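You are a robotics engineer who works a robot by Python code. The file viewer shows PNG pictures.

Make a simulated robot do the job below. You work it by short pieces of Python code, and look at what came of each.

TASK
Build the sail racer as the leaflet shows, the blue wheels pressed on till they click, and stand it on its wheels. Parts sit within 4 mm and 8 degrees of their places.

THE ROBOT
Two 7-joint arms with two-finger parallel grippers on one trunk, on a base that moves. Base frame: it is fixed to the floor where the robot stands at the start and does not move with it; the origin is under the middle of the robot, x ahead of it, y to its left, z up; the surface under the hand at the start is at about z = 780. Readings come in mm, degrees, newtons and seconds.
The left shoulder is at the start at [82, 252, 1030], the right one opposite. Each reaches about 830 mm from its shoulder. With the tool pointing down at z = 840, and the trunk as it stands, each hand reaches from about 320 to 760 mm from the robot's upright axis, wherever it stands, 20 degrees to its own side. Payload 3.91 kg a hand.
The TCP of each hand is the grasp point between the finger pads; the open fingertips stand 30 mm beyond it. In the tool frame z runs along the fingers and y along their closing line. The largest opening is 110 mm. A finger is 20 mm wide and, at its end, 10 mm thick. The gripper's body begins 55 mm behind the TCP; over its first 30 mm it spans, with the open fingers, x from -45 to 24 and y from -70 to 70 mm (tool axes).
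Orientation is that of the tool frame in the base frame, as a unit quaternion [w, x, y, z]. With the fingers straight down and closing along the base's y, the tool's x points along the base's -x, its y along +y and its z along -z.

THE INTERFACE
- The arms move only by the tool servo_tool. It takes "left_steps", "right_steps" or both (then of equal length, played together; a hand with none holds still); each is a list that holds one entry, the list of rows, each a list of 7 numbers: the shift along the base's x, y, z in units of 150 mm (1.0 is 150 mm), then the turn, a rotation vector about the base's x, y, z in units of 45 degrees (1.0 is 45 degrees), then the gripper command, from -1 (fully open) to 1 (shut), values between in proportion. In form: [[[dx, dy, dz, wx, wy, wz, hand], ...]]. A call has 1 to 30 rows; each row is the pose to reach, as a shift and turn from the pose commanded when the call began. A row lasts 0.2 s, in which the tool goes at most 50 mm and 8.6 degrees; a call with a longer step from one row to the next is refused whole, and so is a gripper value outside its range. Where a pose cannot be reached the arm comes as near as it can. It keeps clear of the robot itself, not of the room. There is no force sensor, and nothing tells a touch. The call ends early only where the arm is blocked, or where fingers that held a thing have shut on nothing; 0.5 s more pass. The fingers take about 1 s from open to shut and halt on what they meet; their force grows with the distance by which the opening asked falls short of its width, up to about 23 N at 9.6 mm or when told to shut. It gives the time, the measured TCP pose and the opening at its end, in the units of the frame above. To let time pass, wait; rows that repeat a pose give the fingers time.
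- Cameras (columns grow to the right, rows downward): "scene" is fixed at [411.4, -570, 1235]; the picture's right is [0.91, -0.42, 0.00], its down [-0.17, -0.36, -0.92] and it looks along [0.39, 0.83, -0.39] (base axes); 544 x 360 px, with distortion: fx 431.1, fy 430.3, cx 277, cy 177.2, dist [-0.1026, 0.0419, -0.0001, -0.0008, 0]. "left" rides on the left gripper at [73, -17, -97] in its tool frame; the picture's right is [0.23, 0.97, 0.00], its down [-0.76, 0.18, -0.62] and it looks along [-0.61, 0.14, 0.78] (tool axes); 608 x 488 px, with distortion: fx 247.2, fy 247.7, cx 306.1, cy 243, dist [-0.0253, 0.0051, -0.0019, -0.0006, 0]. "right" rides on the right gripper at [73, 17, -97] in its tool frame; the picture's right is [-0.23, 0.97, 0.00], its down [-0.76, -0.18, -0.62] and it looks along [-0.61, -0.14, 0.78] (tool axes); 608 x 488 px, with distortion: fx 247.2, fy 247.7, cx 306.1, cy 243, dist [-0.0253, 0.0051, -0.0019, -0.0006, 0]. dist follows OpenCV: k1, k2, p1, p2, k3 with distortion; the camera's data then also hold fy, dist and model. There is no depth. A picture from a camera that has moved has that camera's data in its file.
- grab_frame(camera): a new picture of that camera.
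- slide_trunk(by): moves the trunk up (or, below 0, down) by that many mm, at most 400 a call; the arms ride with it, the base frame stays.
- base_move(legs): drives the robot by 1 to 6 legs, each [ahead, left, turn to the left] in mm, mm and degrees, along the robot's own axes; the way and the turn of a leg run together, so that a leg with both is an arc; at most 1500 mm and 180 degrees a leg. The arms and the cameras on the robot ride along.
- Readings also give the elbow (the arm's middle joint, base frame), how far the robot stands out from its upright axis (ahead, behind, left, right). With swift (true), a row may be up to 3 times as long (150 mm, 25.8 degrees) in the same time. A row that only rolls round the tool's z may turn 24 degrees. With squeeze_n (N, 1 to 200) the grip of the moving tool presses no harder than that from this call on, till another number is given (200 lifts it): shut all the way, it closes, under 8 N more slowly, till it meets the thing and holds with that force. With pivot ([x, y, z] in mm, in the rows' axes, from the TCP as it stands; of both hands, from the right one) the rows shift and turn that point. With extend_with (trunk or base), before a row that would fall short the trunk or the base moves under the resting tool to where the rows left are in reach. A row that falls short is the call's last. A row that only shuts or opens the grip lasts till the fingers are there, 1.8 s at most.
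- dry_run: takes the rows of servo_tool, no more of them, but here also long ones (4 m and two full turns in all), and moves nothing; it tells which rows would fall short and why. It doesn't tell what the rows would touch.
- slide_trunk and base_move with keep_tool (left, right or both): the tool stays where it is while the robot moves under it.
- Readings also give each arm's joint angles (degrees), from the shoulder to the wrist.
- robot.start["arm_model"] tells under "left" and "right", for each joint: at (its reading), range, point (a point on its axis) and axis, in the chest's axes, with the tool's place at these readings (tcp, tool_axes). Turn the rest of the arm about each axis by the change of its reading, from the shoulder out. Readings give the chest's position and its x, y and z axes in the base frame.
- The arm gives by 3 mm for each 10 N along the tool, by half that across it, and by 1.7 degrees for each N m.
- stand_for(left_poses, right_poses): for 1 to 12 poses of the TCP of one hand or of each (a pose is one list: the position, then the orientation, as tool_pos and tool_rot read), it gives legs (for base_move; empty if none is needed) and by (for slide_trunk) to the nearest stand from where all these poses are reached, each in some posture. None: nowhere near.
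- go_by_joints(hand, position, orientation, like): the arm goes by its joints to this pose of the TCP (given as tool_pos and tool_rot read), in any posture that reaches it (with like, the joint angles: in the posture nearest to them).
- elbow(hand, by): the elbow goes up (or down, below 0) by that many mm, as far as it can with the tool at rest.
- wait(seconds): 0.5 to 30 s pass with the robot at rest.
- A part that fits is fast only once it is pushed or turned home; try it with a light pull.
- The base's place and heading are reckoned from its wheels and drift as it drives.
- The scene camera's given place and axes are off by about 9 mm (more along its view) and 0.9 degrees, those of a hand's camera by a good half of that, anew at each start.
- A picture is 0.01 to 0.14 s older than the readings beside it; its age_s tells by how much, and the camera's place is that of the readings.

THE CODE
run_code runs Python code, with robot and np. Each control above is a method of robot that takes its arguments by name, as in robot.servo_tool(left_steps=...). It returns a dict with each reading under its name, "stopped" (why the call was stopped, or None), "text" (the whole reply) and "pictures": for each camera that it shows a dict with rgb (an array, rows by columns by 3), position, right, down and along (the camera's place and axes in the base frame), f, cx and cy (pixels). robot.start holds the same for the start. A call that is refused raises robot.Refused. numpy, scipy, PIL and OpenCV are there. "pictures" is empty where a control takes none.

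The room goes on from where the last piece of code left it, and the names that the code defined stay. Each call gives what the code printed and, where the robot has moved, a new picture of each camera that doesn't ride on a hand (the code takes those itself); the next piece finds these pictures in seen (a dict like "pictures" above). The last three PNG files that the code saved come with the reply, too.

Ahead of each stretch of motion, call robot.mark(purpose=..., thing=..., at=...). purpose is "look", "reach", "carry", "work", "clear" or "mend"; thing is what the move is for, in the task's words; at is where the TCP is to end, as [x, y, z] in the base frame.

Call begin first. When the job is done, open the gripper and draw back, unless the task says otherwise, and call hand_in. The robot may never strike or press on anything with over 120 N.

Request:
begin()

```text
The code runs in /workdir/runs/start0.
time_s: 0.0
left_tool_pos: [348.0, 301.3, 1112.9]
left_tool_rot: [-0.001, 0.0, 1.0, 0.0]
left_finger_gap: 110.3
left_joint angles: [27.6, 126.3, 42.6, 117.4, 137.8, -97.8, 47.3]
left_elbow: [127.6, 507.4, 1238.6]
right_tool_pos: [430.9, 34.6, 1048.2]
right_tool_rot: [0.0, 0.0, 1.0, 0.0]
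right_finger_gap: 110.0
right_joint angles: [134.4, 2.9, -65.0, 89.6, 101.2, -115.2, 91.5]
right_elbow: [407.5, -240.5, 1104.0]
trunk travel left (down, up): [-290.0, 224.0]
robot x, y, heading: [-2.0, -2.0, -0.2]
stands out: [491.0, 317.0, 588.0, 320.0]
chest position: [64.8, -0.1, 1040.6]
chest axes: [[0.8279, 0.0, -0.5609], [0.0, 1.0, 0.0], [0.5609, 0.0, 0.8279]]
at 0 s; pictures: scene
```

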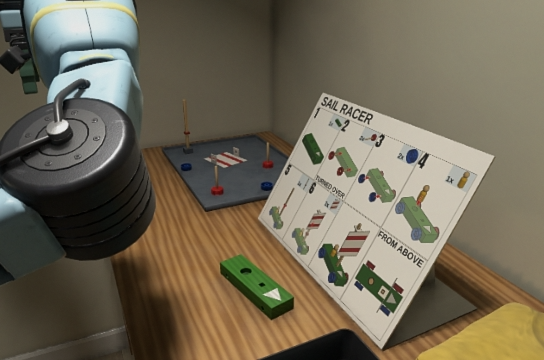

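```python
from PIL import Image
import cv2, json
print(robot.start.keys())
print({k:v for k,v in robot.start.items() if k not in('pictures',)})
P={}
for c in ['scene','left','right']:
    r=robot.grab_frame(camera=c)
    p=r['pictures'][c]
    P[c]=p
    print(c,{k:v for k,v in p.items() if k!='rgb'})
    im=Image.fromarray(p['rgb']); im=im.resize((im.width*2,im.height*2),Image.LANCZOS); im.save(c+'0.png')
```

```text
dict_keys(['stopped', 'text', 'time_s', 'left_tool_pos', 'left_tool_rot', 'left_finger_gap', 'left_joint angles', 'left_elbow', 'right_tool_pos', 'right_tool_rot', 'right_finger_gap', 'right_joint angles', 'right_elbow', 'trunk travel left (down, up)', 'robot x, y, heading', 'stands out', 'chest position', 'chest axes', 'pictures', 'arm_model'])
{'stopped': None, 'text': 'time_s: 0.0\nleft_tool_pos: [348.0, 301.3, 1112.9]\nleft_tool_rot: [-0.001, 0.0, 1.0, 0.0]\nleft_finger_gap: 110.3\nleft_joint angles: [27.6, 126.3, 42.6, 117.4, 137.8, -97.8, 47.3]\nleft_elbow: [127.6, 507.4, 1238.6]\nright_tool_pos: [430.9, 34.6, 1048.2]\nright_tool_rot: [0.0, 0.0, 1.0, 0.0]\nright_finger_gap: 110.0\nright_joint angles: [134.4, 2.9, -65.0, 89.6, 101.2, -115.2, 91.5]\nright_elbow: [407.5, -240.5, 1104.0]\ntrunk travel left (down, up): [-290.0, 224.0]\nrobot x, y, heading: [-2.0, -2.0, -0.2]\nstands out: [491.0, 317.0, 588.0, 320.0]\nchest position: [64.8, -0.1, 1040.6]\nchest axes: [[0.8279, 0.0, -0.5609], [0.0, 1.0, 0.0], [0.5609, 0.0, 0.8279]]', 'time_s': 0.0, 'left_tool_pos': [348.0, 301.3, 1112.9], 'left_tool_rot': [-0.001, 0.0, 1.0, 0.0], 'left_finger_gap': 110.3, 'left_joint angles': [27.6, 126.3, 42.6, 117.4, 137.8, -97.8, 47.3], 'left_elbow': [127.6, 507.4, 1238.6], 'right_tool_pos': [430.9, 34.6, 1048.2], 'right_tool_rot': [0.0, 0.0, 1.0, 0.0], 'right_finger_gap':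 110.0, 'right_joint angles': [134.4, 2.9, -65.0, 89.6, 101.2, -115.2, 91.5], 'right_elbow': [407.5, -240.5, 1104.0], 'trunk travel left (down, up)': [-290.0, 224.0], 'robot x, y, heading': [-2.0, -2.0, -0.2], 'stands out': [491.0, 317.0, 588.0, 320.0], 'chest position': [64.8, -0.1, 1040.6], 'chest axes': [[0.8279, 0.0, -0.5609], [0.0, 1.0, 0.0], [0.5609, 0.0, 0.8279]], 'arm_model': {'left': {'at': [27.6, 126.34, 42.63, 117.41, 137.75, -97.8, 47.29], 'range': [[-66.0, 170.0], [-23.0, 147.0], [-147.0, 147.0], [2.0, 144.0], [-164.0, 164.0], [-115.0, 115.0], [-172.0, 172.0]], 'point': [[20.0, 182.0, 0.0], [20.0, 252.0, 0.0], [-7.4, 332.4, 52.4], [-59.4, 508.0, 199.5], [-13.9, 452.5, 273.1], [86.5, 300.6, 375.4], [117.4, 300.6, 329.9]], 'axis': [[0.0, -1.0, 0.0], [0.8862, 0.0, 0.4633], [0.2746, -0.8055, -0.5252], [0.8748, 0.436, -0.2114], [-0.4808, 0.7271, -0.49], [-0.6072, -0.6793, -0.4121], [-0.5614, -0.0002, 0.8276]], 'slides': [False, False, False, False, False, False, False], 'tcp': [193.2, 300.6, 218.2], 'tool_axes': [[-0.8276, -0.0015, -0.5614], [-0.0013, 1.0, -0.0007], [0.5614, 0.0002, -0.8276]]}, 'right': {'at': [134.42, 2.88, -65.01, 89.55, 101.16, -115.17, 91.46], 'range': [[-66.0, 170.0], [-23.0, 147.0], [-147.0, 147.0], [2.0, 144.0], [-164.0, 164.0], [-115.0, 115.0], [-172.0, 172.0]], 'point': [[20.0, -182.0, 0.0], [20.0, -252.0, 0.0], [91.2, -257.0, 69.8], [249.5, -241.5, 242.6], [245.7, -154.3, 296.8], [191.8, 34.7, 367.7], [222.7, 34.7, 322.2]], 'axis': [[0.0, -1.0, 0.0], [0.6999, 0.0, -0.7143], [0.7134, -0.0502, 0.699], [-0.6495, -0.422, 0.6326], [-0.2576, 0.9048, 0.3391], [0.8276, 0.0255, 0.5608], [0.5609, 0.0, -0.8279]], 'slides': [False, False, False, False, False, False, False], 'tcp': [298.4, 34.7, 210.4], 'tool_axes': [[-0.8279, 0.0, -0.5609], [0.0, 1.0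, 0.0], [0.5609, 0.0, -0.8279]]}}}
scene {'position': array([ 411.4, -570. , 1235. ]), 'right': array([ 0.9063, -0.4227,  0.    ]), 'down': array([-0.166 , -0.356 , -0.9196]), 'along': array([ 0.3887,  0.8334, -0.3928]), 'f': 431.1, 'cx': 277.0, 'cy': 177.2, 'fy': 430.3, 'dist': array([-1.026e-01,  4.190e-02, -1.000e-04, -8.000e-04,  0.000e+00]), 'model': 'radial', 'age_s': 0.039}
left {'position': array([ 276.8,  281.8, 1211.2]), 'right': array([-2.308e-01,  9.730e-01,  4.000e-04]), 'down': array([0.7605, 0.1801, 0.6238]), 'along': array([ 0.6068,  0.1443, -0.7816]), 'f': 247.2, 'cx': 306.1, 'cy': 243.0, 'fy': 247.7, 'dist': array([-0.0253,  0.0051, -0.0019, -0.0006,  0.    ]), 'model': 'radial', 'age_s': 0.055}
right {'position': array([ 356.7,   52.5, 1145.1]), 'right': array([ 2.280e-01,  9.737e-01, -6.000e-04]), 'down': array([ 0.7611, -0.1779,  0.6238]), 'along': array([ 0.6074, -0.1427, -0.7815]), 'f': 247.2, 'cx': 306.1, 'cy': 243.0, 'fy': 247.7, 'dist': array([-0.0253,  0.0051, -0.0019, -0.0006,  0.    ]), 'model': 'radial', 'age_s': 0.053}
at 0 s; pictures: scene0.png, left0.png, right0.png
```

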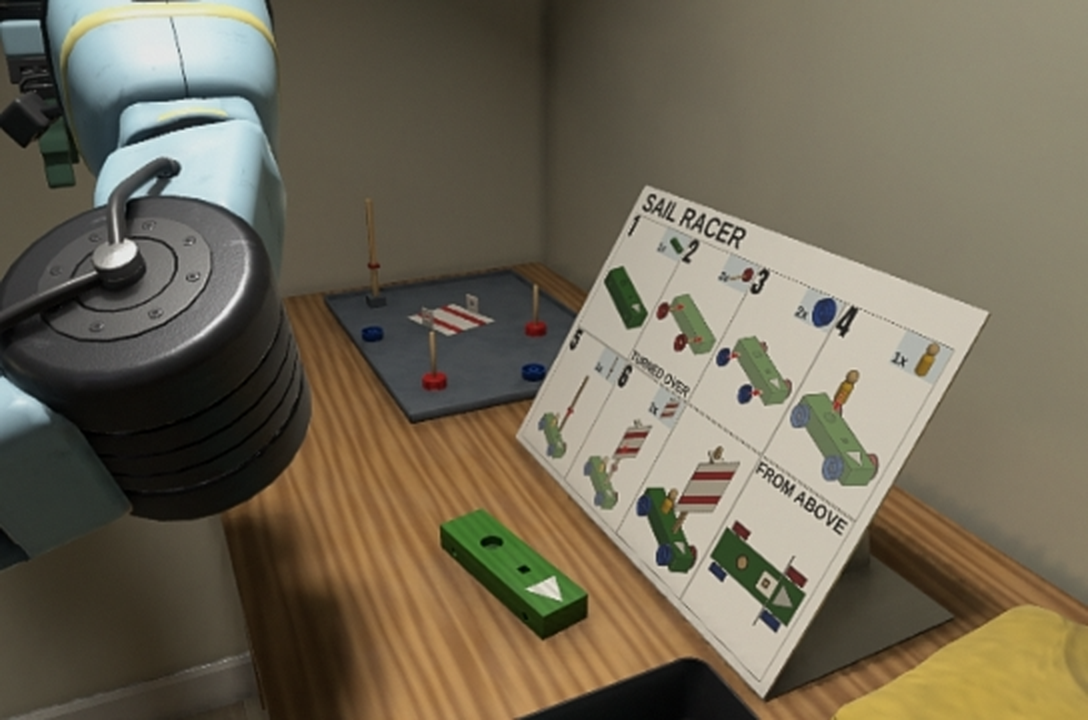

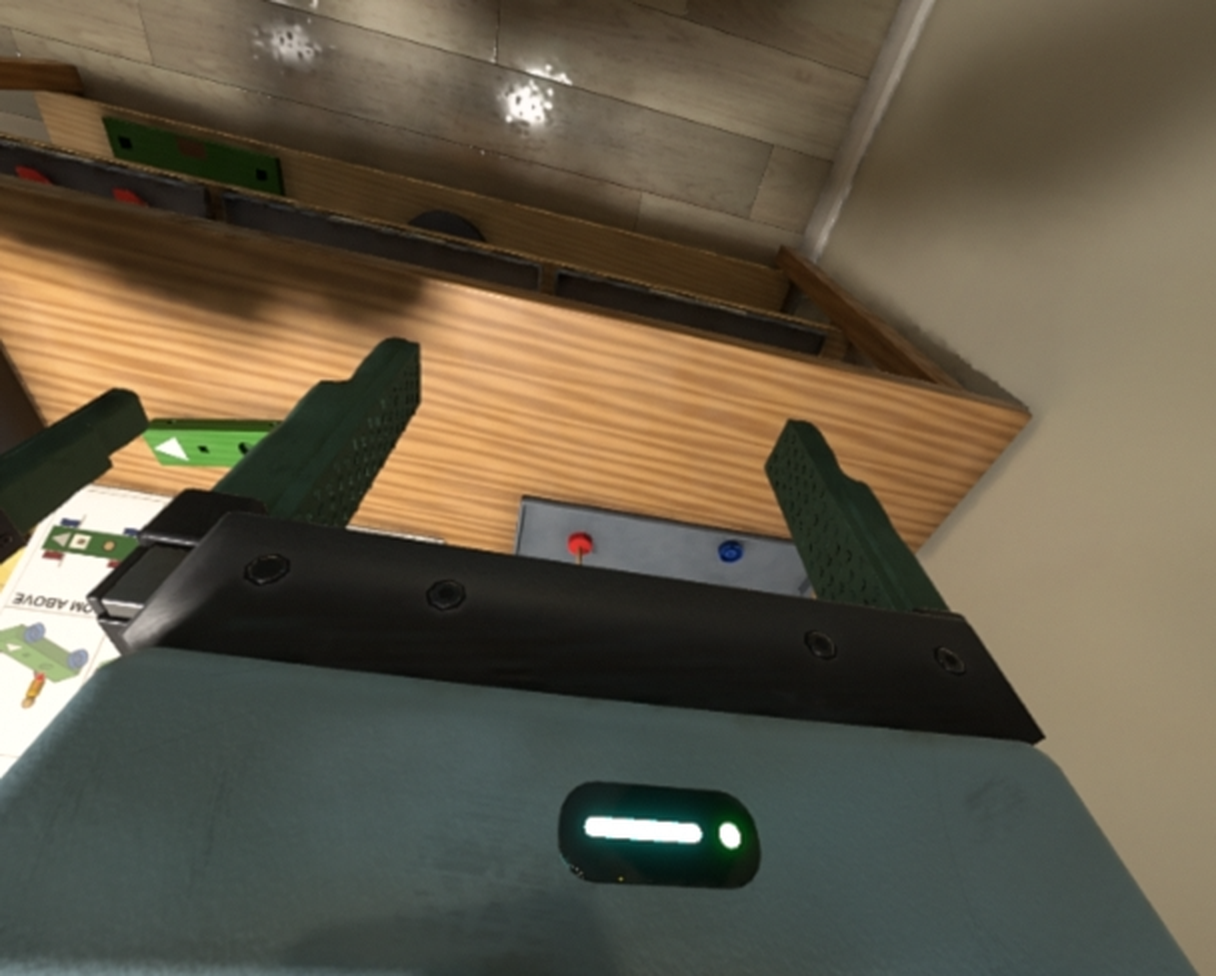

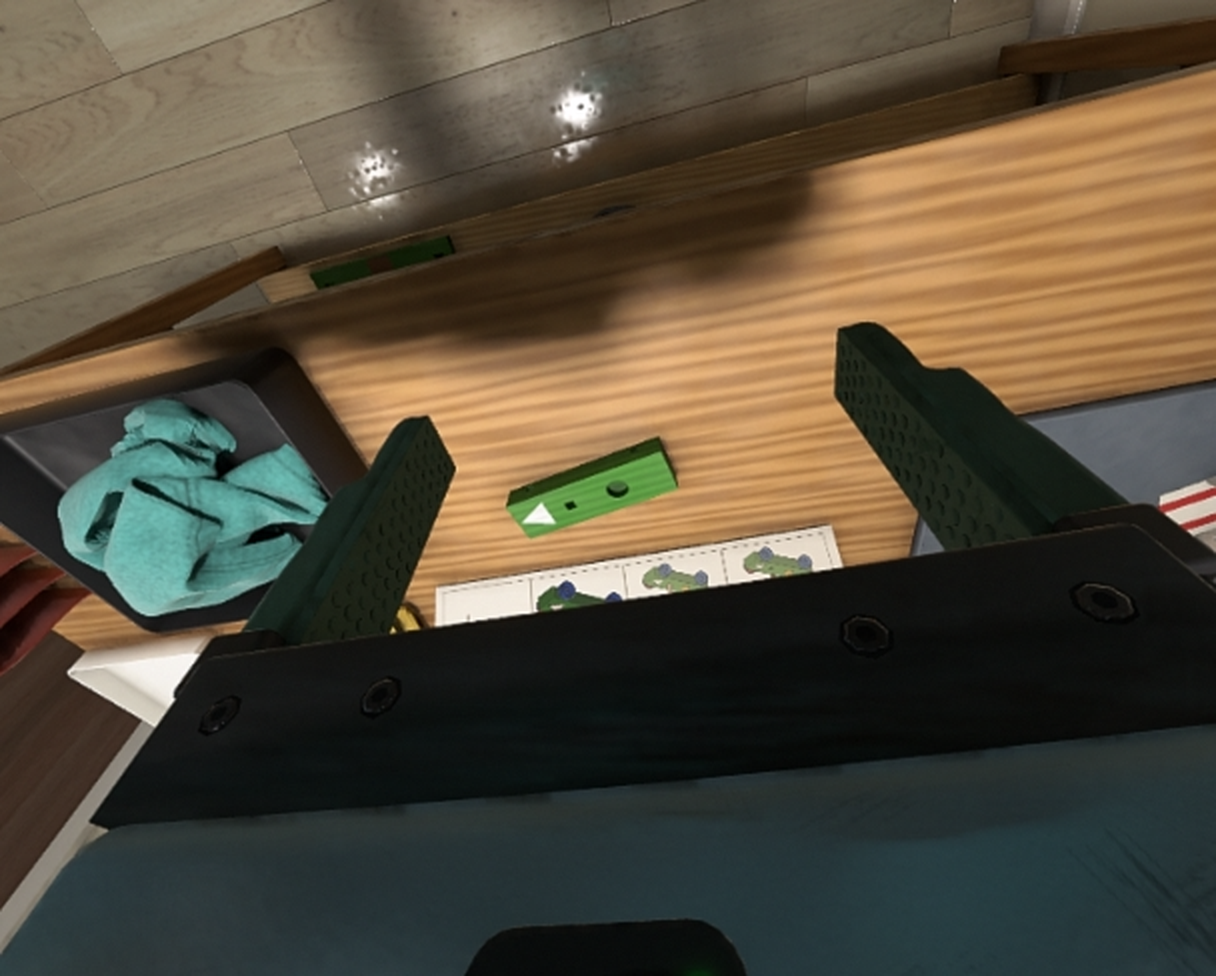

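```python
def avg(c,n=6):
    a=[]
    for i in range(n):
        p=robot.grab_frame(camera=c)['pictures'][c]; a.append(p['rgb'].astype(float))
    p=dict(p); print('noise',np.std(a[0]-a[1])); p['rgb']=np.clip(np.mean(a,0)+.5,0,255).astype(np.uint8); return p
def crop(p,box,s,name,grid=0,gamma=1):
    rgb=p['rgb'] if isinstance(p,dict) else p
    x0,y0,x1,y1=box
    im=cv2.resize(rgb[y0:y1,x0:x1],None,fx=s,fy=s,interpolation=cv2.INTER_CUBIC)
    if gamma!=1: im=(255*(im/255.)**gamma).astype(np.uint8)
    im=np.ascontiguousarray(im)
    if grid:
        for x in range((x0//grid+1)*grid,x1,grid):
            X=int((x-x0+.5)*s); cv2.line(im,(X,0),(X,8),(255,255,0),1); cv2.putText(im,str(x),(X-12,20),0,.4,(255,255,0),1)
            for y in range((y0//grid+1)*grid,y1,grid):
                Y=int((y-y0+.5)*s); cv2.circle(im,(X,Y),1,(0,255,255),-1)
        for y in range((y0//grid+1)*grid,y1,grid):
            Y=int((y-y0+.5)*s); cv2.line(im,(0,Y),(8,Y),(255,255,0),1); cv2.putText(im,str(y),(10,Y+4),0,.4,(255,255,0),1)
    Image.fromarray(im).save(name)
S0=avg('scene',8)
crop(S0,(150,90,310,220),7,'a.png',10)
src=np.float32([[323,92.5],[494.5,156],[382,349],[258,219]])
W,H=1400,1000
M=cv2.getPerspectiveTransform(src,np.float32([[0,0],[W,0],[W,H],[0,H]]))
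Image.fromarray(cv2.warpPerspective(S0['rgb'],M,(W,H),flags=cv2.INTER_CUBIC)).save('b.png')
crop(S0,(205,240,310,330),10,'c.png',10)
```

```text
noise 1.0816996834284784
at 0 s; pictures: a.png, b.png, c.png
```

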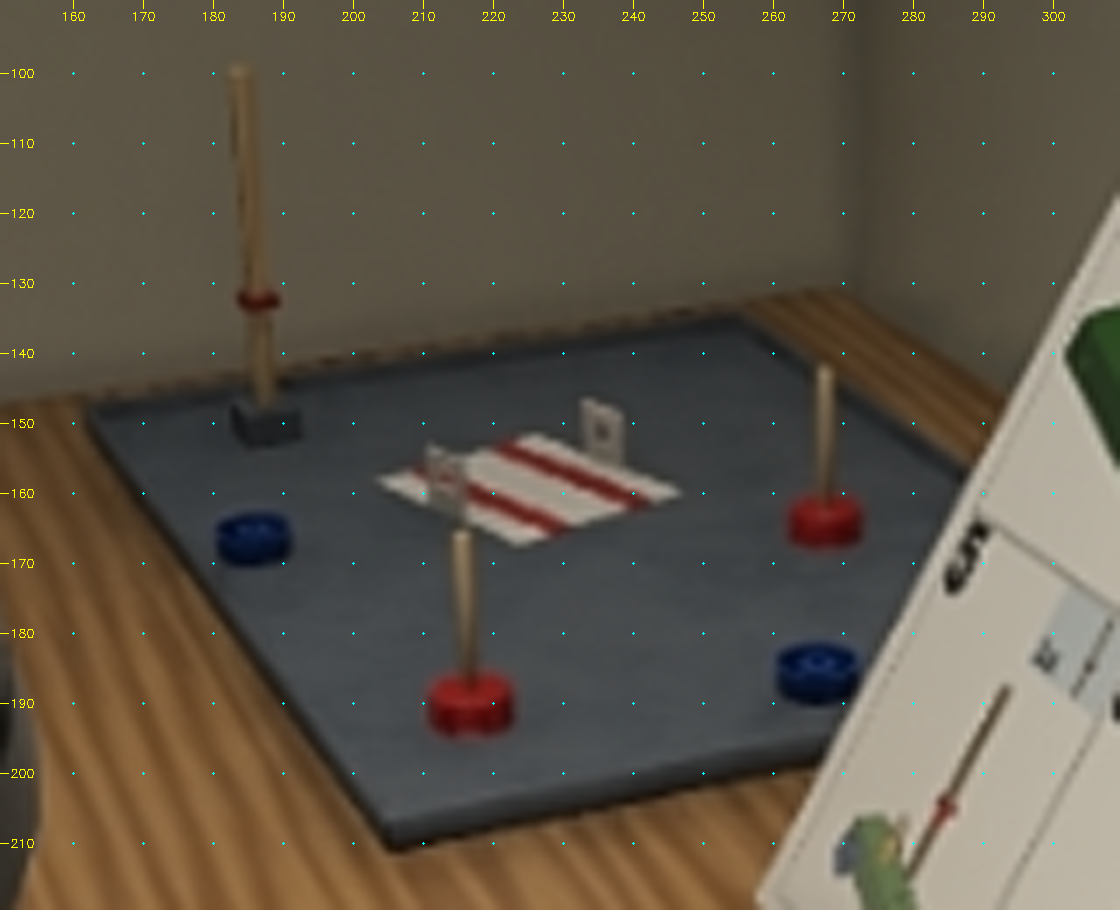

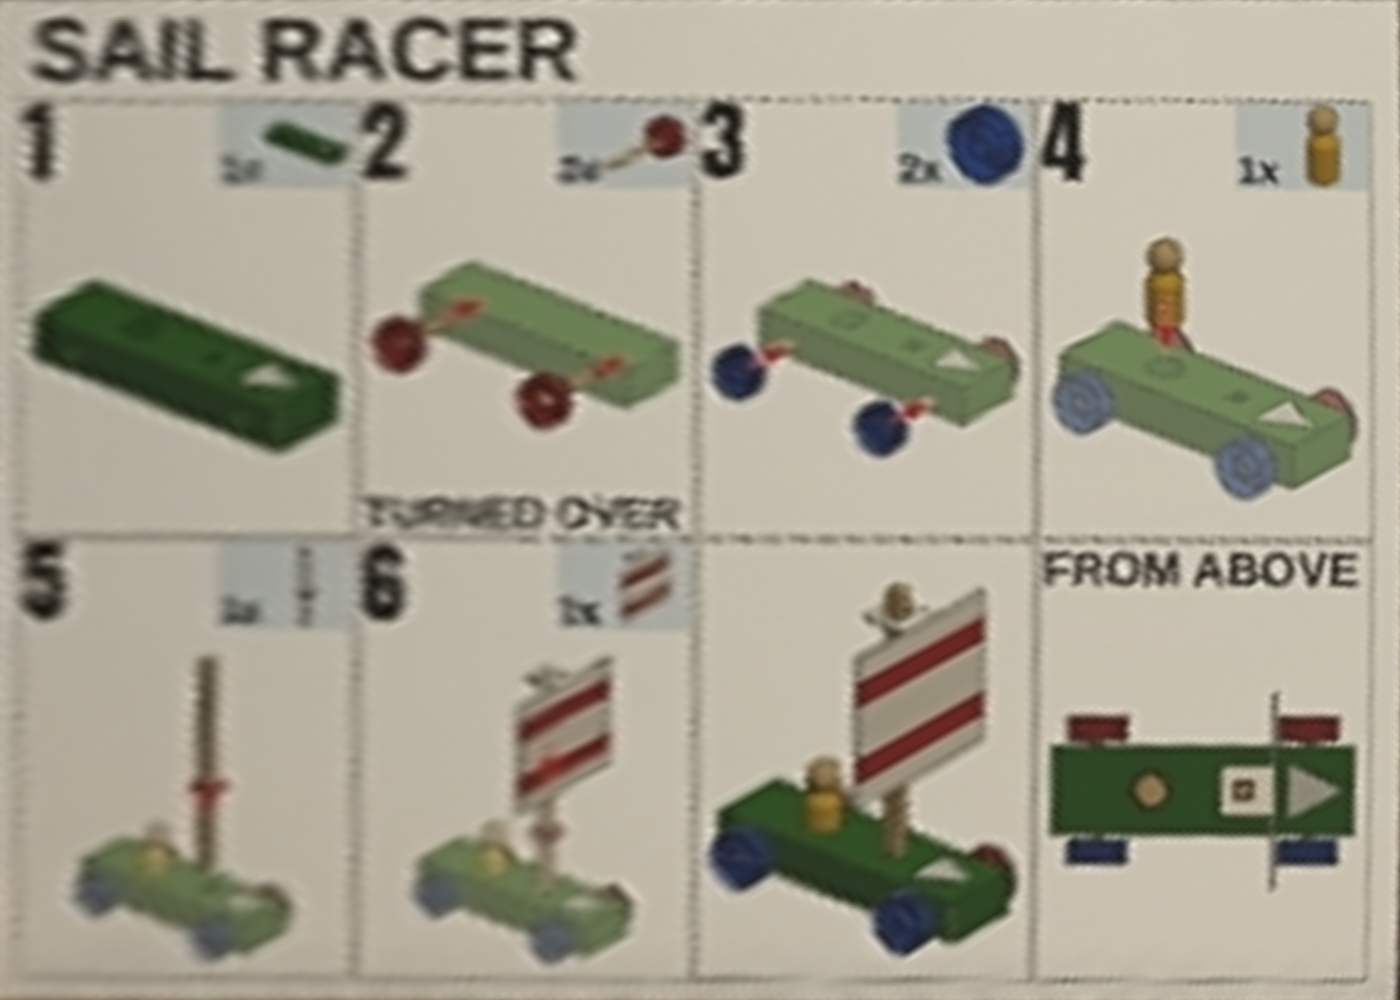

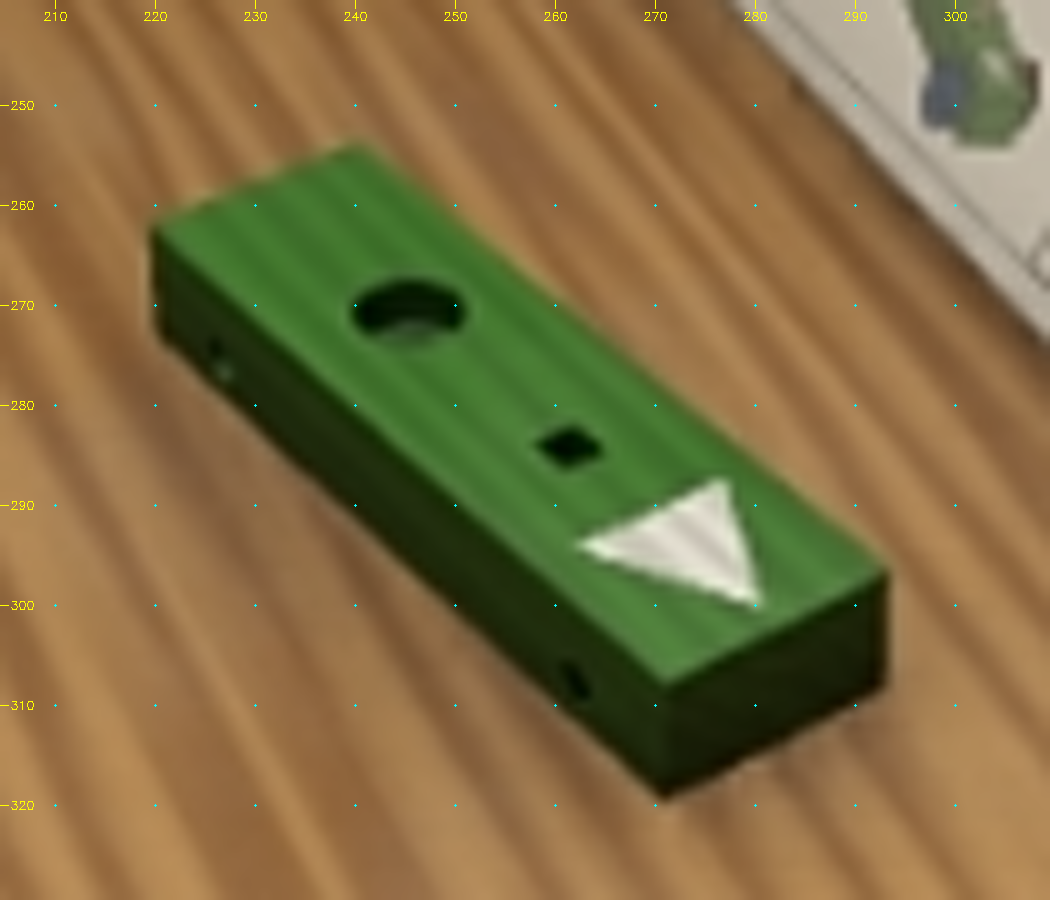

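```python
from scipy.spatial.transform import Rotation as Rot
np.set_printoptions(precision=2,suppress=True,linewidth=150)
def K(p): return np.array([[p['f'],0,p['cx']],[0,p['fy'],p['cy']],[0,0,1.]])
def Rc(p):
    R=np.array([p['right'],p['down'],p['along']]).T
    u,s,vt=np.linalg.svd(R); return u@vt
def ray(p,uv):
    n=cv2.undistortPointsIter(np.array([[uv]],float),K(p),np.array(p['dist']),None,None,(3,50,1e-9))[0,0]
    d=Rc(p)@np.array([n[0],n[1],1.]); return np.array(p['position'],float),d/np.linalg.norm(d)
def onz(p,uv,z):
    o,d=ray(p,uv); return o+d*(z-o[2])/d[2]
def proj(p,X):
    X=np.atleast_2d(np.array(X,float)); Xc=(X-p['position'])@Rc(p)
    return cv2.projectPoints(Xc,np.zeros(3),np.zeros(3),K(p),np.array(p['dist']))[0][:,0].squeeze()
def tri(*obs):
    A=np.zeros((3,3));b=np.zeros(3);rs=[ray(p,uv) for p,uv in obs]
    for o,d in rs:
        M=np.eye(3)-np.outer(d,d);A+=M;b+=M@o
    X=np.linalg.solve(A,b)
    return X,[round(float(np.linalg.norm(np.cross(X-o,d))),1) for o,d in rs]
L0=avg('left',4);R0=avg('right',4)
crop(R0,(240,205,350,280),10,'a.png',10)
crop(L0,(250,235,420,305),7,'b.png',10)
crop(L0,(0,190,150,380),6,'c.png',10)
for n,uv in dict(matFL=(162,148),matFR=(205,208),matBL=(255,135),red1=(217,192),red2=(267.5,165.5),blue1=(186,168),blue2=(266.5,187),mast=(187.5,151.5),s1=(203,158.5),s2=(224,167.5),s3=(247,160),s4=(226,151.3),leafL=(258,219),leafR=(382,349),ch1=(220.5,273),ch2=(271,319.5),ch3=(293,308),edge1=(111,255),edge2=(129,355),edge3=(143,149),back=(269,131),bin=(347,330)).items():
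    print(n,onz(S0,uv,780))
```

```text
noise 1.1803884676838419
noise 2.4582307019032577
matFL [627.35 769.36 780.  ]
matFR [634.5 301.3 780. ]
matBL [950.92 768.54 780.  ]
red1 [686.47 373.32 780.  ]
red2 [873.14 484.51 780.  ]
blue1 [655.56 565.03 780.  ]
blue2 [810.43 348.91 780.  ]
mast [694.01 700.61 780.  ]
s1 [720.92 618.92 780.  ]
s2 [754.92 522.69 780.  ]
s3 [836.01 550.9  780.  ]
s4 [804.33 650.49 780.  ]
leafL [725.2  201.27 780.  ]
leafR [ 735.26 -224.79  780.  ]
ch1 [587.64  44.89 780.  ]
ch2 [ 619.64 -102.03  780.  ]
ch3 [661.99 -92.6  780.  ]
edge1 [414.03 185.73 780.  ]
edge2 [410.65 -87.16 780.  ]
edge3 [569.49 786.34 780.  ]
back [1014.63  791.38  780.  ]
bin [ 711.85 -171.05  780.  ]
at 0 s; pictures: a.png, b.png, c.png
```

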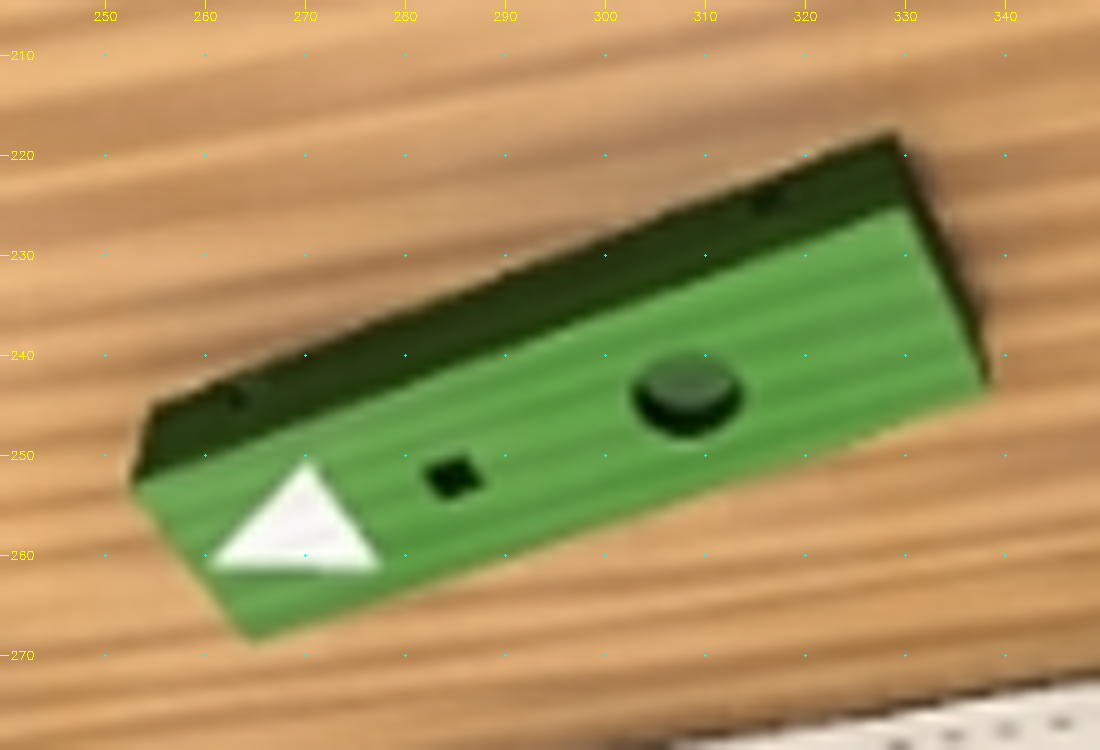

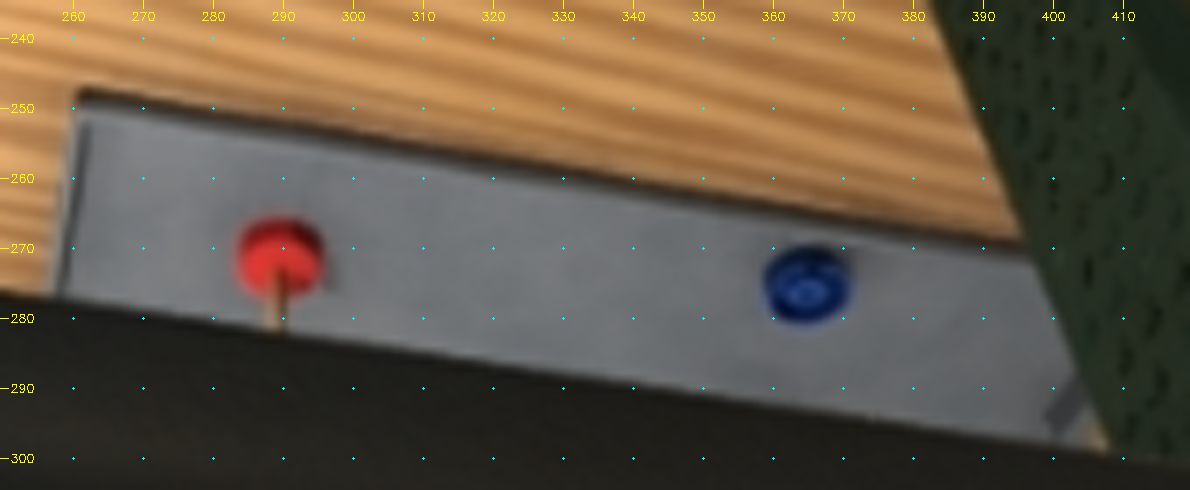

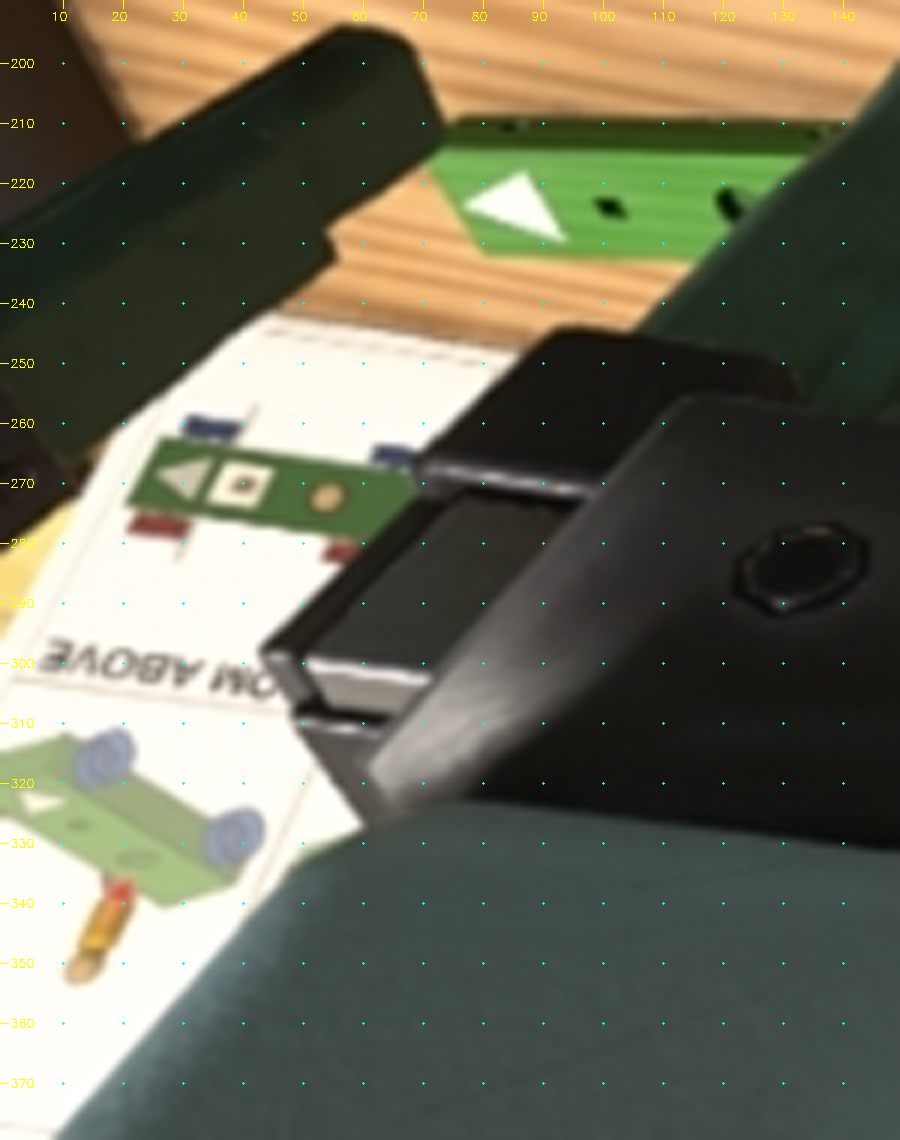

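```python
pts={'rearR':[(S0,(219.5,262.2)),(R0,(330,225))],
'rearL':[(S0,(240.5,253.5)),(R0,(338.3,243.7))],
'frontR':[(S0,(271,308)),(R0,(252.7,253.3))],
'frontL':[(S0,(293.3,296.3)),(R0,(264.6,268.8)),(L0,(80,232))],
'sq':[(S0,(261.3,284.2)),(R0,(284.8,252.3)),(L0,(101,224))],
'round':[(S0,(245.4,270.8)),(R0,(308.2,244))],
'tip':[(S0,(280.8,300.3)),(R0,(260.2,261.3)),(L0,(76.3,223.5))],
'tR':[(S0,(262,294)),(R0,(270.1,250.7)),(L0,(87,218))],
'tL':[(S0,(276.8,287.3)),(R0,(277.8,261.7)),(L0,(94.2,229.7))],
'frontRb':[(S0,(271,319.7)),(R0,(254.5,245))],
'rearRb':[(S0,(220.3,273)),(R0,(329,217.4))],
'holeF':[(S0,(262,307.6)),(R0,(263.2,244.5)),(L0,(85,210.5))],
'holeR':[(S0,(226.5,275.5)),(R0,(316,224.7))],
'matFR':[(S0,(205,211)),(L0,(260.5,247))],
'red1':[(S0,(216.7,188.3)),(L0,(289.6,272.5))],
'blue1':[(S0,(185.8,165)),(L0,(364.7,276))],
}
X={}
for k,v in pts.items():
    X[k],e=tri(*v); print(k,X[k],e)
for k in ['rearR','rearL','frontR','frontL','sq','round']:
    print(k,onz(R0,pts[k][1][1],802),onz(S0,pts[k][0][1],802))
print('table edge',onz(L0,(200,135),780),onz(L0,(514,206),780),onz(R0,(300,113),780))
print('leaflet',onz(R0,(218,294),780),onz(R0,(415,263),780))
```

```text
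rearR [586.86  37.75 809.66] [2.3, 2.3]
rearL [628.02  45.28 811.43] [1.7, 1.7]
frontR [ 617.96 -108.    808.66] [1.1, 1.1]
frontL [661.52 -98.29 810.23] [3.1, 1.9, 4.7]
sq [629.44 -49.6  810.73] [3.8, 1.2, 4.7]
round [617.63  -5.69 810.26] [1.8, 1.8]
tip [640.3  -99.06 810.61] [3.4, 1.9, 4.7]
tR [620.41 -73.37 810.79] [3.5, 1.9, 5.0]
tL [648.2  -67.81 810.83] [3.5, 1.7, 4.5]
frontRb [ 617.49 -108.15  786.08] [0.8, 0.8]
rearRb [586.96  37.77 786.8 ] [2.2, 2.2]
holeF [615.16 -86.01 795.64] [3.9, 2.4, 5.5]
holeR [590.63  14.09 795.91] [2.0, 2.0]
matFR [627.59 263.81 795.43] [4.5, 4.5]
red1 [678.05 338.4  808.98] [3.0, 3.0]
blue1 [645.25 507.86 813.73] [2.8, 2.8]
rearR [594.89  37.73 802.  ] [587.62  46.5  802.  ]
rearL [637.93  45.34 802.  ] [630.94  57.1  802.  ]
frontR [ 624.57 -111.3   802.  ] [ 619.95 -101.66  802.  ]
frontL [ 667.27 -103.1   802.  ] [662.76 -91.29 802.  ]
sq [635.63 -53.08 802.  ] [629.65 -41.89 802.  ]
round [626.38  -7.02 802.  ] [619.67   3.56 802.  ]
table edge [429.34 136.79 780.  ] [422.14 749.83 780.  ] [422.75  28.5  780.  ]
leaflet [ 739.31 -243.13  780.  ] [741.58 189.54 780.  ]
at 0 s; pictures: none, as the robot has not moved
```

```python
D=[0,0,1,0]
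for lp,rp in [([[680,338,850]+D],None),([[850,440,850]+D],None),([[850,440,850]+D,[685,640,900]+D,[650,510,820]+D,[560,200,850]+D],[[625,-30,820]+D]),([[850,440,850]+D,[880,330,830]+D,[685,640,900]+D,[650,510,820]+D],None)]:
    try:
        r=robot.stand_for(left_poses=lp,right_poses=rp) if rp else robot.stand_for(left_poses=lp)
        print(r['text'])
    except Exception as e: print('E',e)
r=robot.dry_run(left_steps=[[[ (680-348)/150,(338-301)/150,(850-1113)/150,0,0,0,-1]]]);print(r['text'])
r=robot.dry_run(left_steps=[[[ (850-348)/150,(440-301)/150,(850-1113)/150,0,0,0,-1]]]);print(r['text'])
print('level',tri((L0,(52,58)),(R0,(155,136))),tri((L0,(140,78)),(R0,(226,117))))
print('leg floor',onz(L0,(392,124),0),onz(R0,(500,27),0),tri((L0,(390,125)),(R0,(500,27))))
print('wall',onz(L0,(452,0),0),onz(L0,(402,120),0),onz(R0,(516,10),0))
print('leaflet top', [ (lambda o,d:o+d*(y-o[1])/d[1])(*ray(S0,uv)) for uv,y in [((323,92.5),190),((494.5,156),-235)]])
print('bin',onz(R0,(140,175),860),onz(S0,(347,330),860),onz(R0,(75,315),860),onz(S0,(258,359),860))
crop(L0,(0,0,608,260),2,'a.png',0,.6)
```

```text
legs: [[150.0, 0.0, 0.0]]
by: 0.0
legs: [[150.0, 150.0, 0.0], [0.0, 0.0, -30.0]]
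by: 0.0
legs: [[150.0, 150.0, 0.0], [0.0, 0.0, -15.0]]
by: 0.0
legs: [[150.0, 150.0, 0.0], [0.0, 0.0, -30.0]]
by: -100.0
left hand would fall short: row 1 (row 1: joint 2 at its end (1 is at the shoulder); short by 5.0 mm and 0.0 degrees; another posture of the arm reaches the last pose; with extend_with the robot looks for a place from which the rows are in reach)
left hand would fall short: row 1 (row 1: joint 2 at its end (1 is at the shoulder); short by 202.0 mm and 0.0 degrees; no clear posture reaches the last pose from here; it does with the base 200.0 mm ahead and 0.0 to the left; with extend_with the robot looks for a place from which the rows are in reach)
level (array([ 485.72, -539.09,  202.49]), [9.2, 9.2]) (array([ 487.53, -269.54,  179.69]), [4.8, 4.8])
leg floor [454.24 726.95   0.  ] [453.66 736.25   0.  ] (array([448.41, 693.29,  72.6 ]), [0.9, 0.9])
wall [ 23.88 757.6    0.  ] [427.99 763.76   0.  ] [418.09 779.76   0.  ]
leaflet top [array([ 870.68,  190.  , 1048.35]), array([ 870.36, -235.  , 1051.56])]
bin [ 429.14 -173.    860.  ] [ 659.02 -241.19  860.  ] [ 652.56 -486.42  860.  ] [ 543.05 -237.42  860.  ]
at 0 s; pictures: scene, a.png
```

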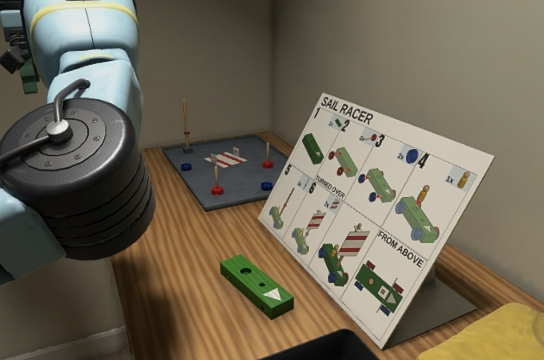

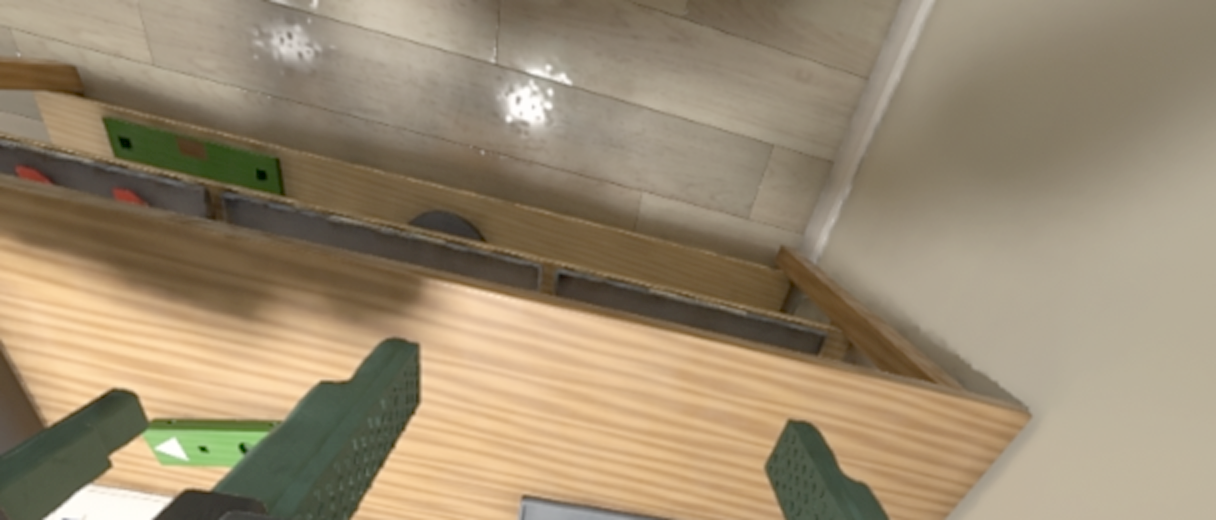

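```python
for z in (0,200,400,780):
    print(z,[onz(R0,(u,0),z)[:2].round() for u in (180,220,260,300,340,380)],[onz(L0,(u,0),z)[:2].round() for u in (140,180,220,260,300)])
print('shelf',onz(L0,(200,88),170),onz(L0,(380,131),170),onz(L0,(270,127),620))
from scipy.optimize import least_squares
AM=robot.start['arm_model']
def q2R(q): return Rot.from_quat([q[1],q[2],q[3],q[0]]).as_matrix()
def R2q(R):
    q=Rot.from_matrix(R).as_quat(); return [float(q[3]),float(q[0]),float(q[1]),float(q[2])]
def rv(v): return Rot.from_rotvec(np.radians(v)).as_matrix()
def fk(h,q,cp,ca):
    m=AM[h];R=np.eye(3);t=np.zeros(3);P=[]
    for i in range(7):
        p=np.array(m['point'][i]);a=np.array(m['axis'][i]);a=a/np.linalg.norm(a)
        P.append(R@p+t)
        Ri=cv2.Rodrigues(a*np.radians(q[i]-m['at'][i]))[0]
        t=R@(p-Ri@p)+t;R=R@Ri
    C=np.array(ca).T
    return C@(R@np.array(m['tcp'])+t)+cp, C@R@np.array(m['tool_axes']).T, np.array(P)@C.T+cp
st=robot.start
for h in('left','right'):
    print(fk(h,st[h+'_joint angles'],np.array(st['chest position']),st['chest axes']))
crop(R0,(0,0,608,200),2,'a.png',0,.6)
```

```text
0 [array([ 136., -332.]), array([ 168., -201.]), array([199., -70.]), array([230.,  61.]), array([260., 192.]), array([290., 323.])] [array([ 281., -324.]), array([ 249., -185.]), array([217., -46.]), array([185.,  93.]), array([152., 231.])]
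200 [array([ 174., -265.]), array([ 201., -156.]), array([226., -48.]), array([252.,  60.]), array([277., 168.]), array([302., 276.])] [array([ 280., -224.]), array([ 254., -108.]), array([227.,   8.]), array([200., 124.]), array([173., 239.])]
400 [array([ 213., -197.]), array([ 234., -112.]), array([254., -27.]), array([274.,  58.]), array([294., 143.]), array([313., 229.])] [array([ 280., -124.]), array([258., -31.]), array([237.,  62.]), array([215., 155.]), array([193., 248.])]
780 [array([286., -70.]), array([296., -28.]), array([306.,  14.]), array([316.,  55.]), array([326.,  97.]), array([335., 139.])] [array([278.,  66.]), array([267., 116.]), array([255., 165.]), array([244., 214.]), array([232., 264.])]
shelf [477.8 -64.5 170. ] [464.55 629.13 170.  ] [432.75 236.24 620.  ]
(array([ 347.07,  300.56, 1112.78]), array([[-1., -0., -0.],
       [-0.,  1., -0.],
       [ 0., -0., -1.]]), array([[  81.36,  181.9 , 1029.38],
       [  81.36,  251.9 , 1029.38],
       [  88.06,  332.34, 1088.08],
       [ 127.51,  508.06, 1238.9 ],
       [ 206.5 ,  452.62, 1274.32],
       [ 347.09,  300.82, 1302.77],
       [ 347.1 ,  300.74, 1247.77]]))
(array([ 429.64,   34.39, 1047.33]), array([[-1., -0., -0.],
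       [-0.,  1., -0.],
       [ 0., -0., -1.]]), array([[  81.36, -182.1 , 1029.38],
       [  81.36, -252.1 , 1029.38],
       [ 179.46, -257.13, 1047.2 ],
       [ 407.46, -241.72, 1101.4 ],
       [ 434.68, -154.51, 1148.41],
       [ 429.73,   34.48, 1237.35],
       [ 429.76,   34.46, 1182.35]]))
at 0 s; pictures: a.png
```

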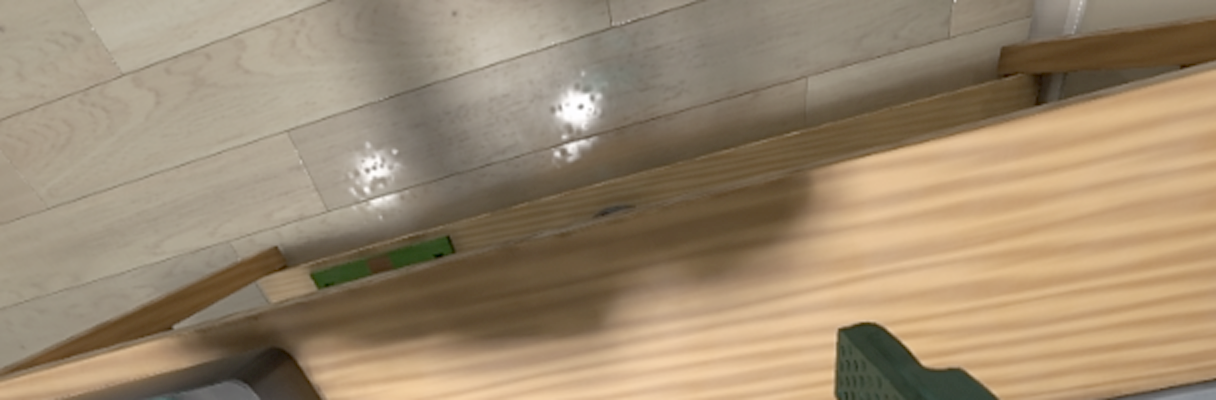

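```python
robot.mark(purpose='reach',thing='axle with red wheel',at=[548,381,1113])
r=robot.base_move(legs=[[200,80,0]]); print(r['text'])
for c in ['left','right']:
    g=robot.grab_frame(camera=c); print(g['text']); p=g['pictures'][c]; print(p['position'])
    crop(p,(0,0,608,360),2,c+'.png')
```

```text
time_s: 2.0
left_tool_pos: [551.9, 383.3, 1113.8]
left_tool_rot: [0.0, 0.001, 1.0, 0.001]
left_finger_gap: 110.3
left_joint angles: [27.6, 126.3, 42.6, 117.4, 137.7, -97.8, 47.3]
left_elbow: [332.2, 590.9, 1240.0]
right_tool_pos: [633.9, 116.7, 1047.5]
right_tool_rot: [0.0, 0.002, 1.0, 0.0]
right_finger_gap: 110.0
right_joint angles: [134.4, 2.9, -65.0, 89.6, 101.1, -115.2, 91.5]
right_elbow: [610.8, -160.0, 1102.5]
trunk travel left (down, up): [-290.0, 224.0]
robot x, y, heading: [201.7, 83.0, -0.3]
stands out: [492.0, 317.0, 588.0, 319.0]
chest position: [268.9, 84.5, 1041.0]
chest axes: [[0.8276, -0.0031, -0.5613], [0.0036, 1.0, -0.0003], [0.5613, -0.0018, 0.8276]]
taken
[ 480.8  365.4 1210.3]
taken
[ 561.3  134.5 1145.5]
at 2 s; pictures: scene, left.png, right.png
```

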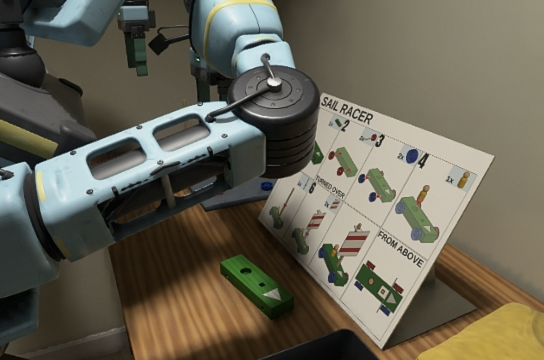

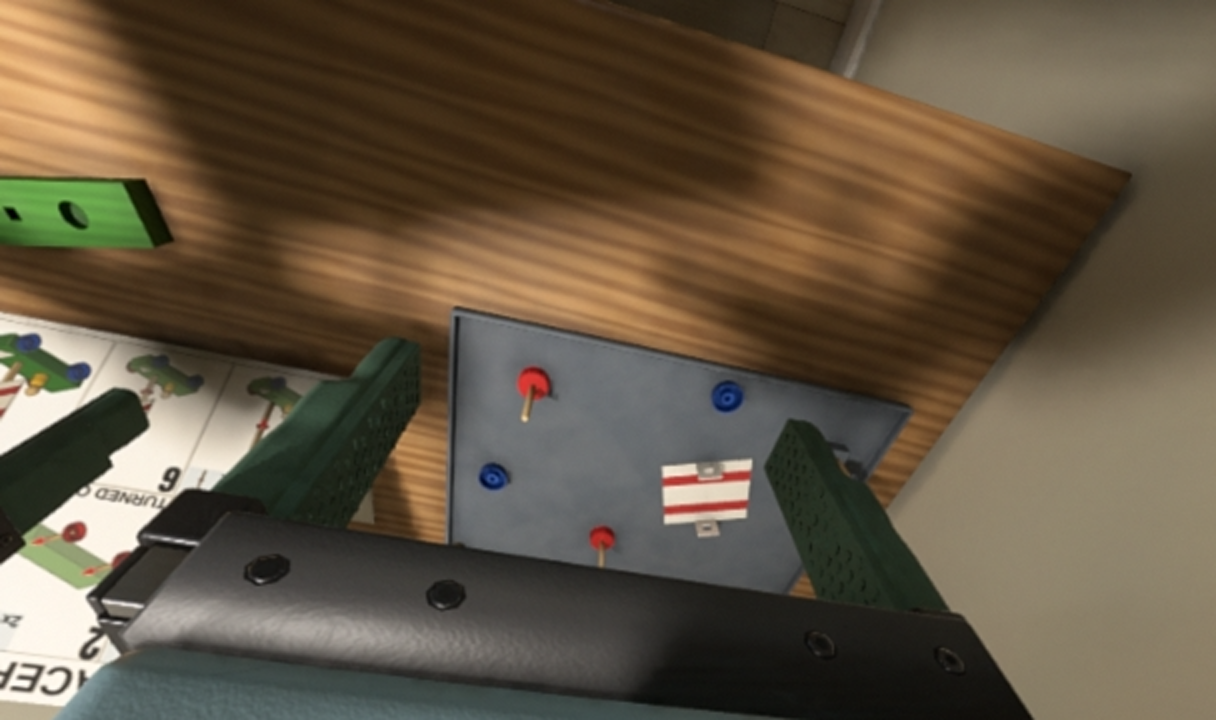

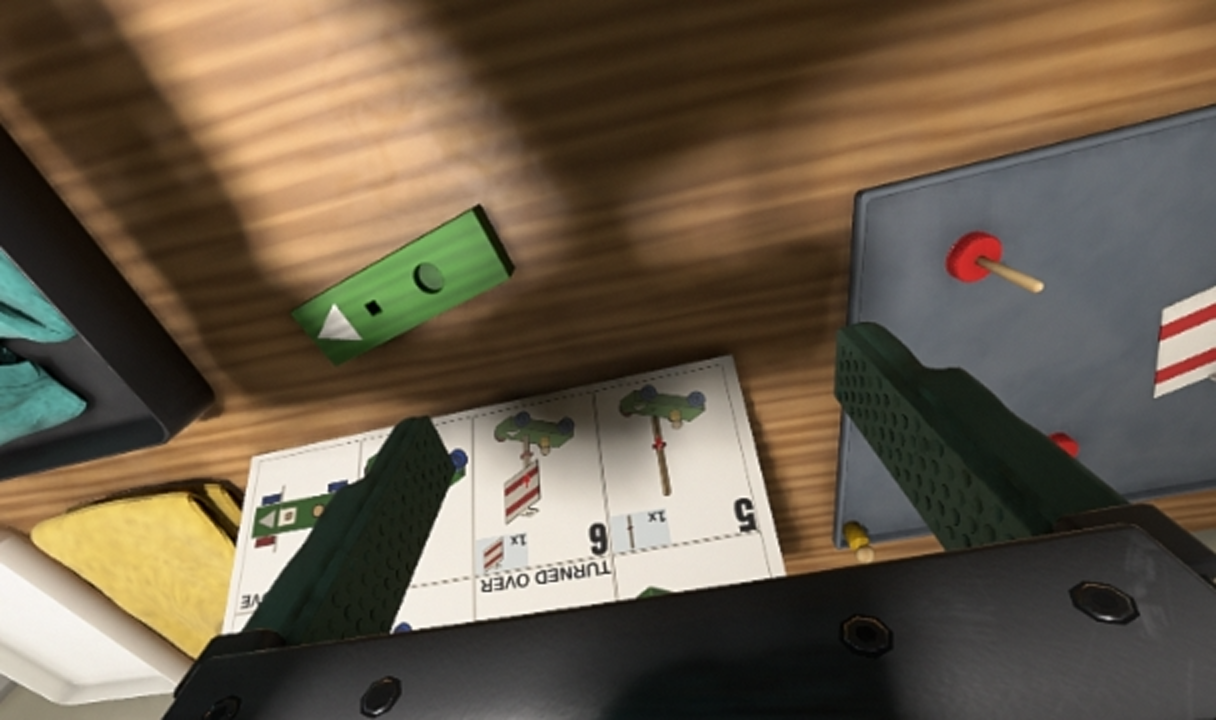

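```python
last=r
def avg(c,n=3):
    a=[]
    for i in range(n):
        p=robot.grab_frame(camera=c)['pictures'][c]; a.append(p['rgb'].astype(float))
    p=dict(p); p['rgb']=np.clip(np.mean(a,0)+.5,0,255).astype(np.uint8); return p
L1=avg('left',4);R1=avg('right',4)
crop(L1,(220,145,460,300),5,'a.png',10)
crop(R1,(400,80,608,300),5,'b.png',10)
crop(R1,(135,90,275,195),8,'c.png',10)
```

```text
at 2 s; pictures: a.png, b.png, c.png
```

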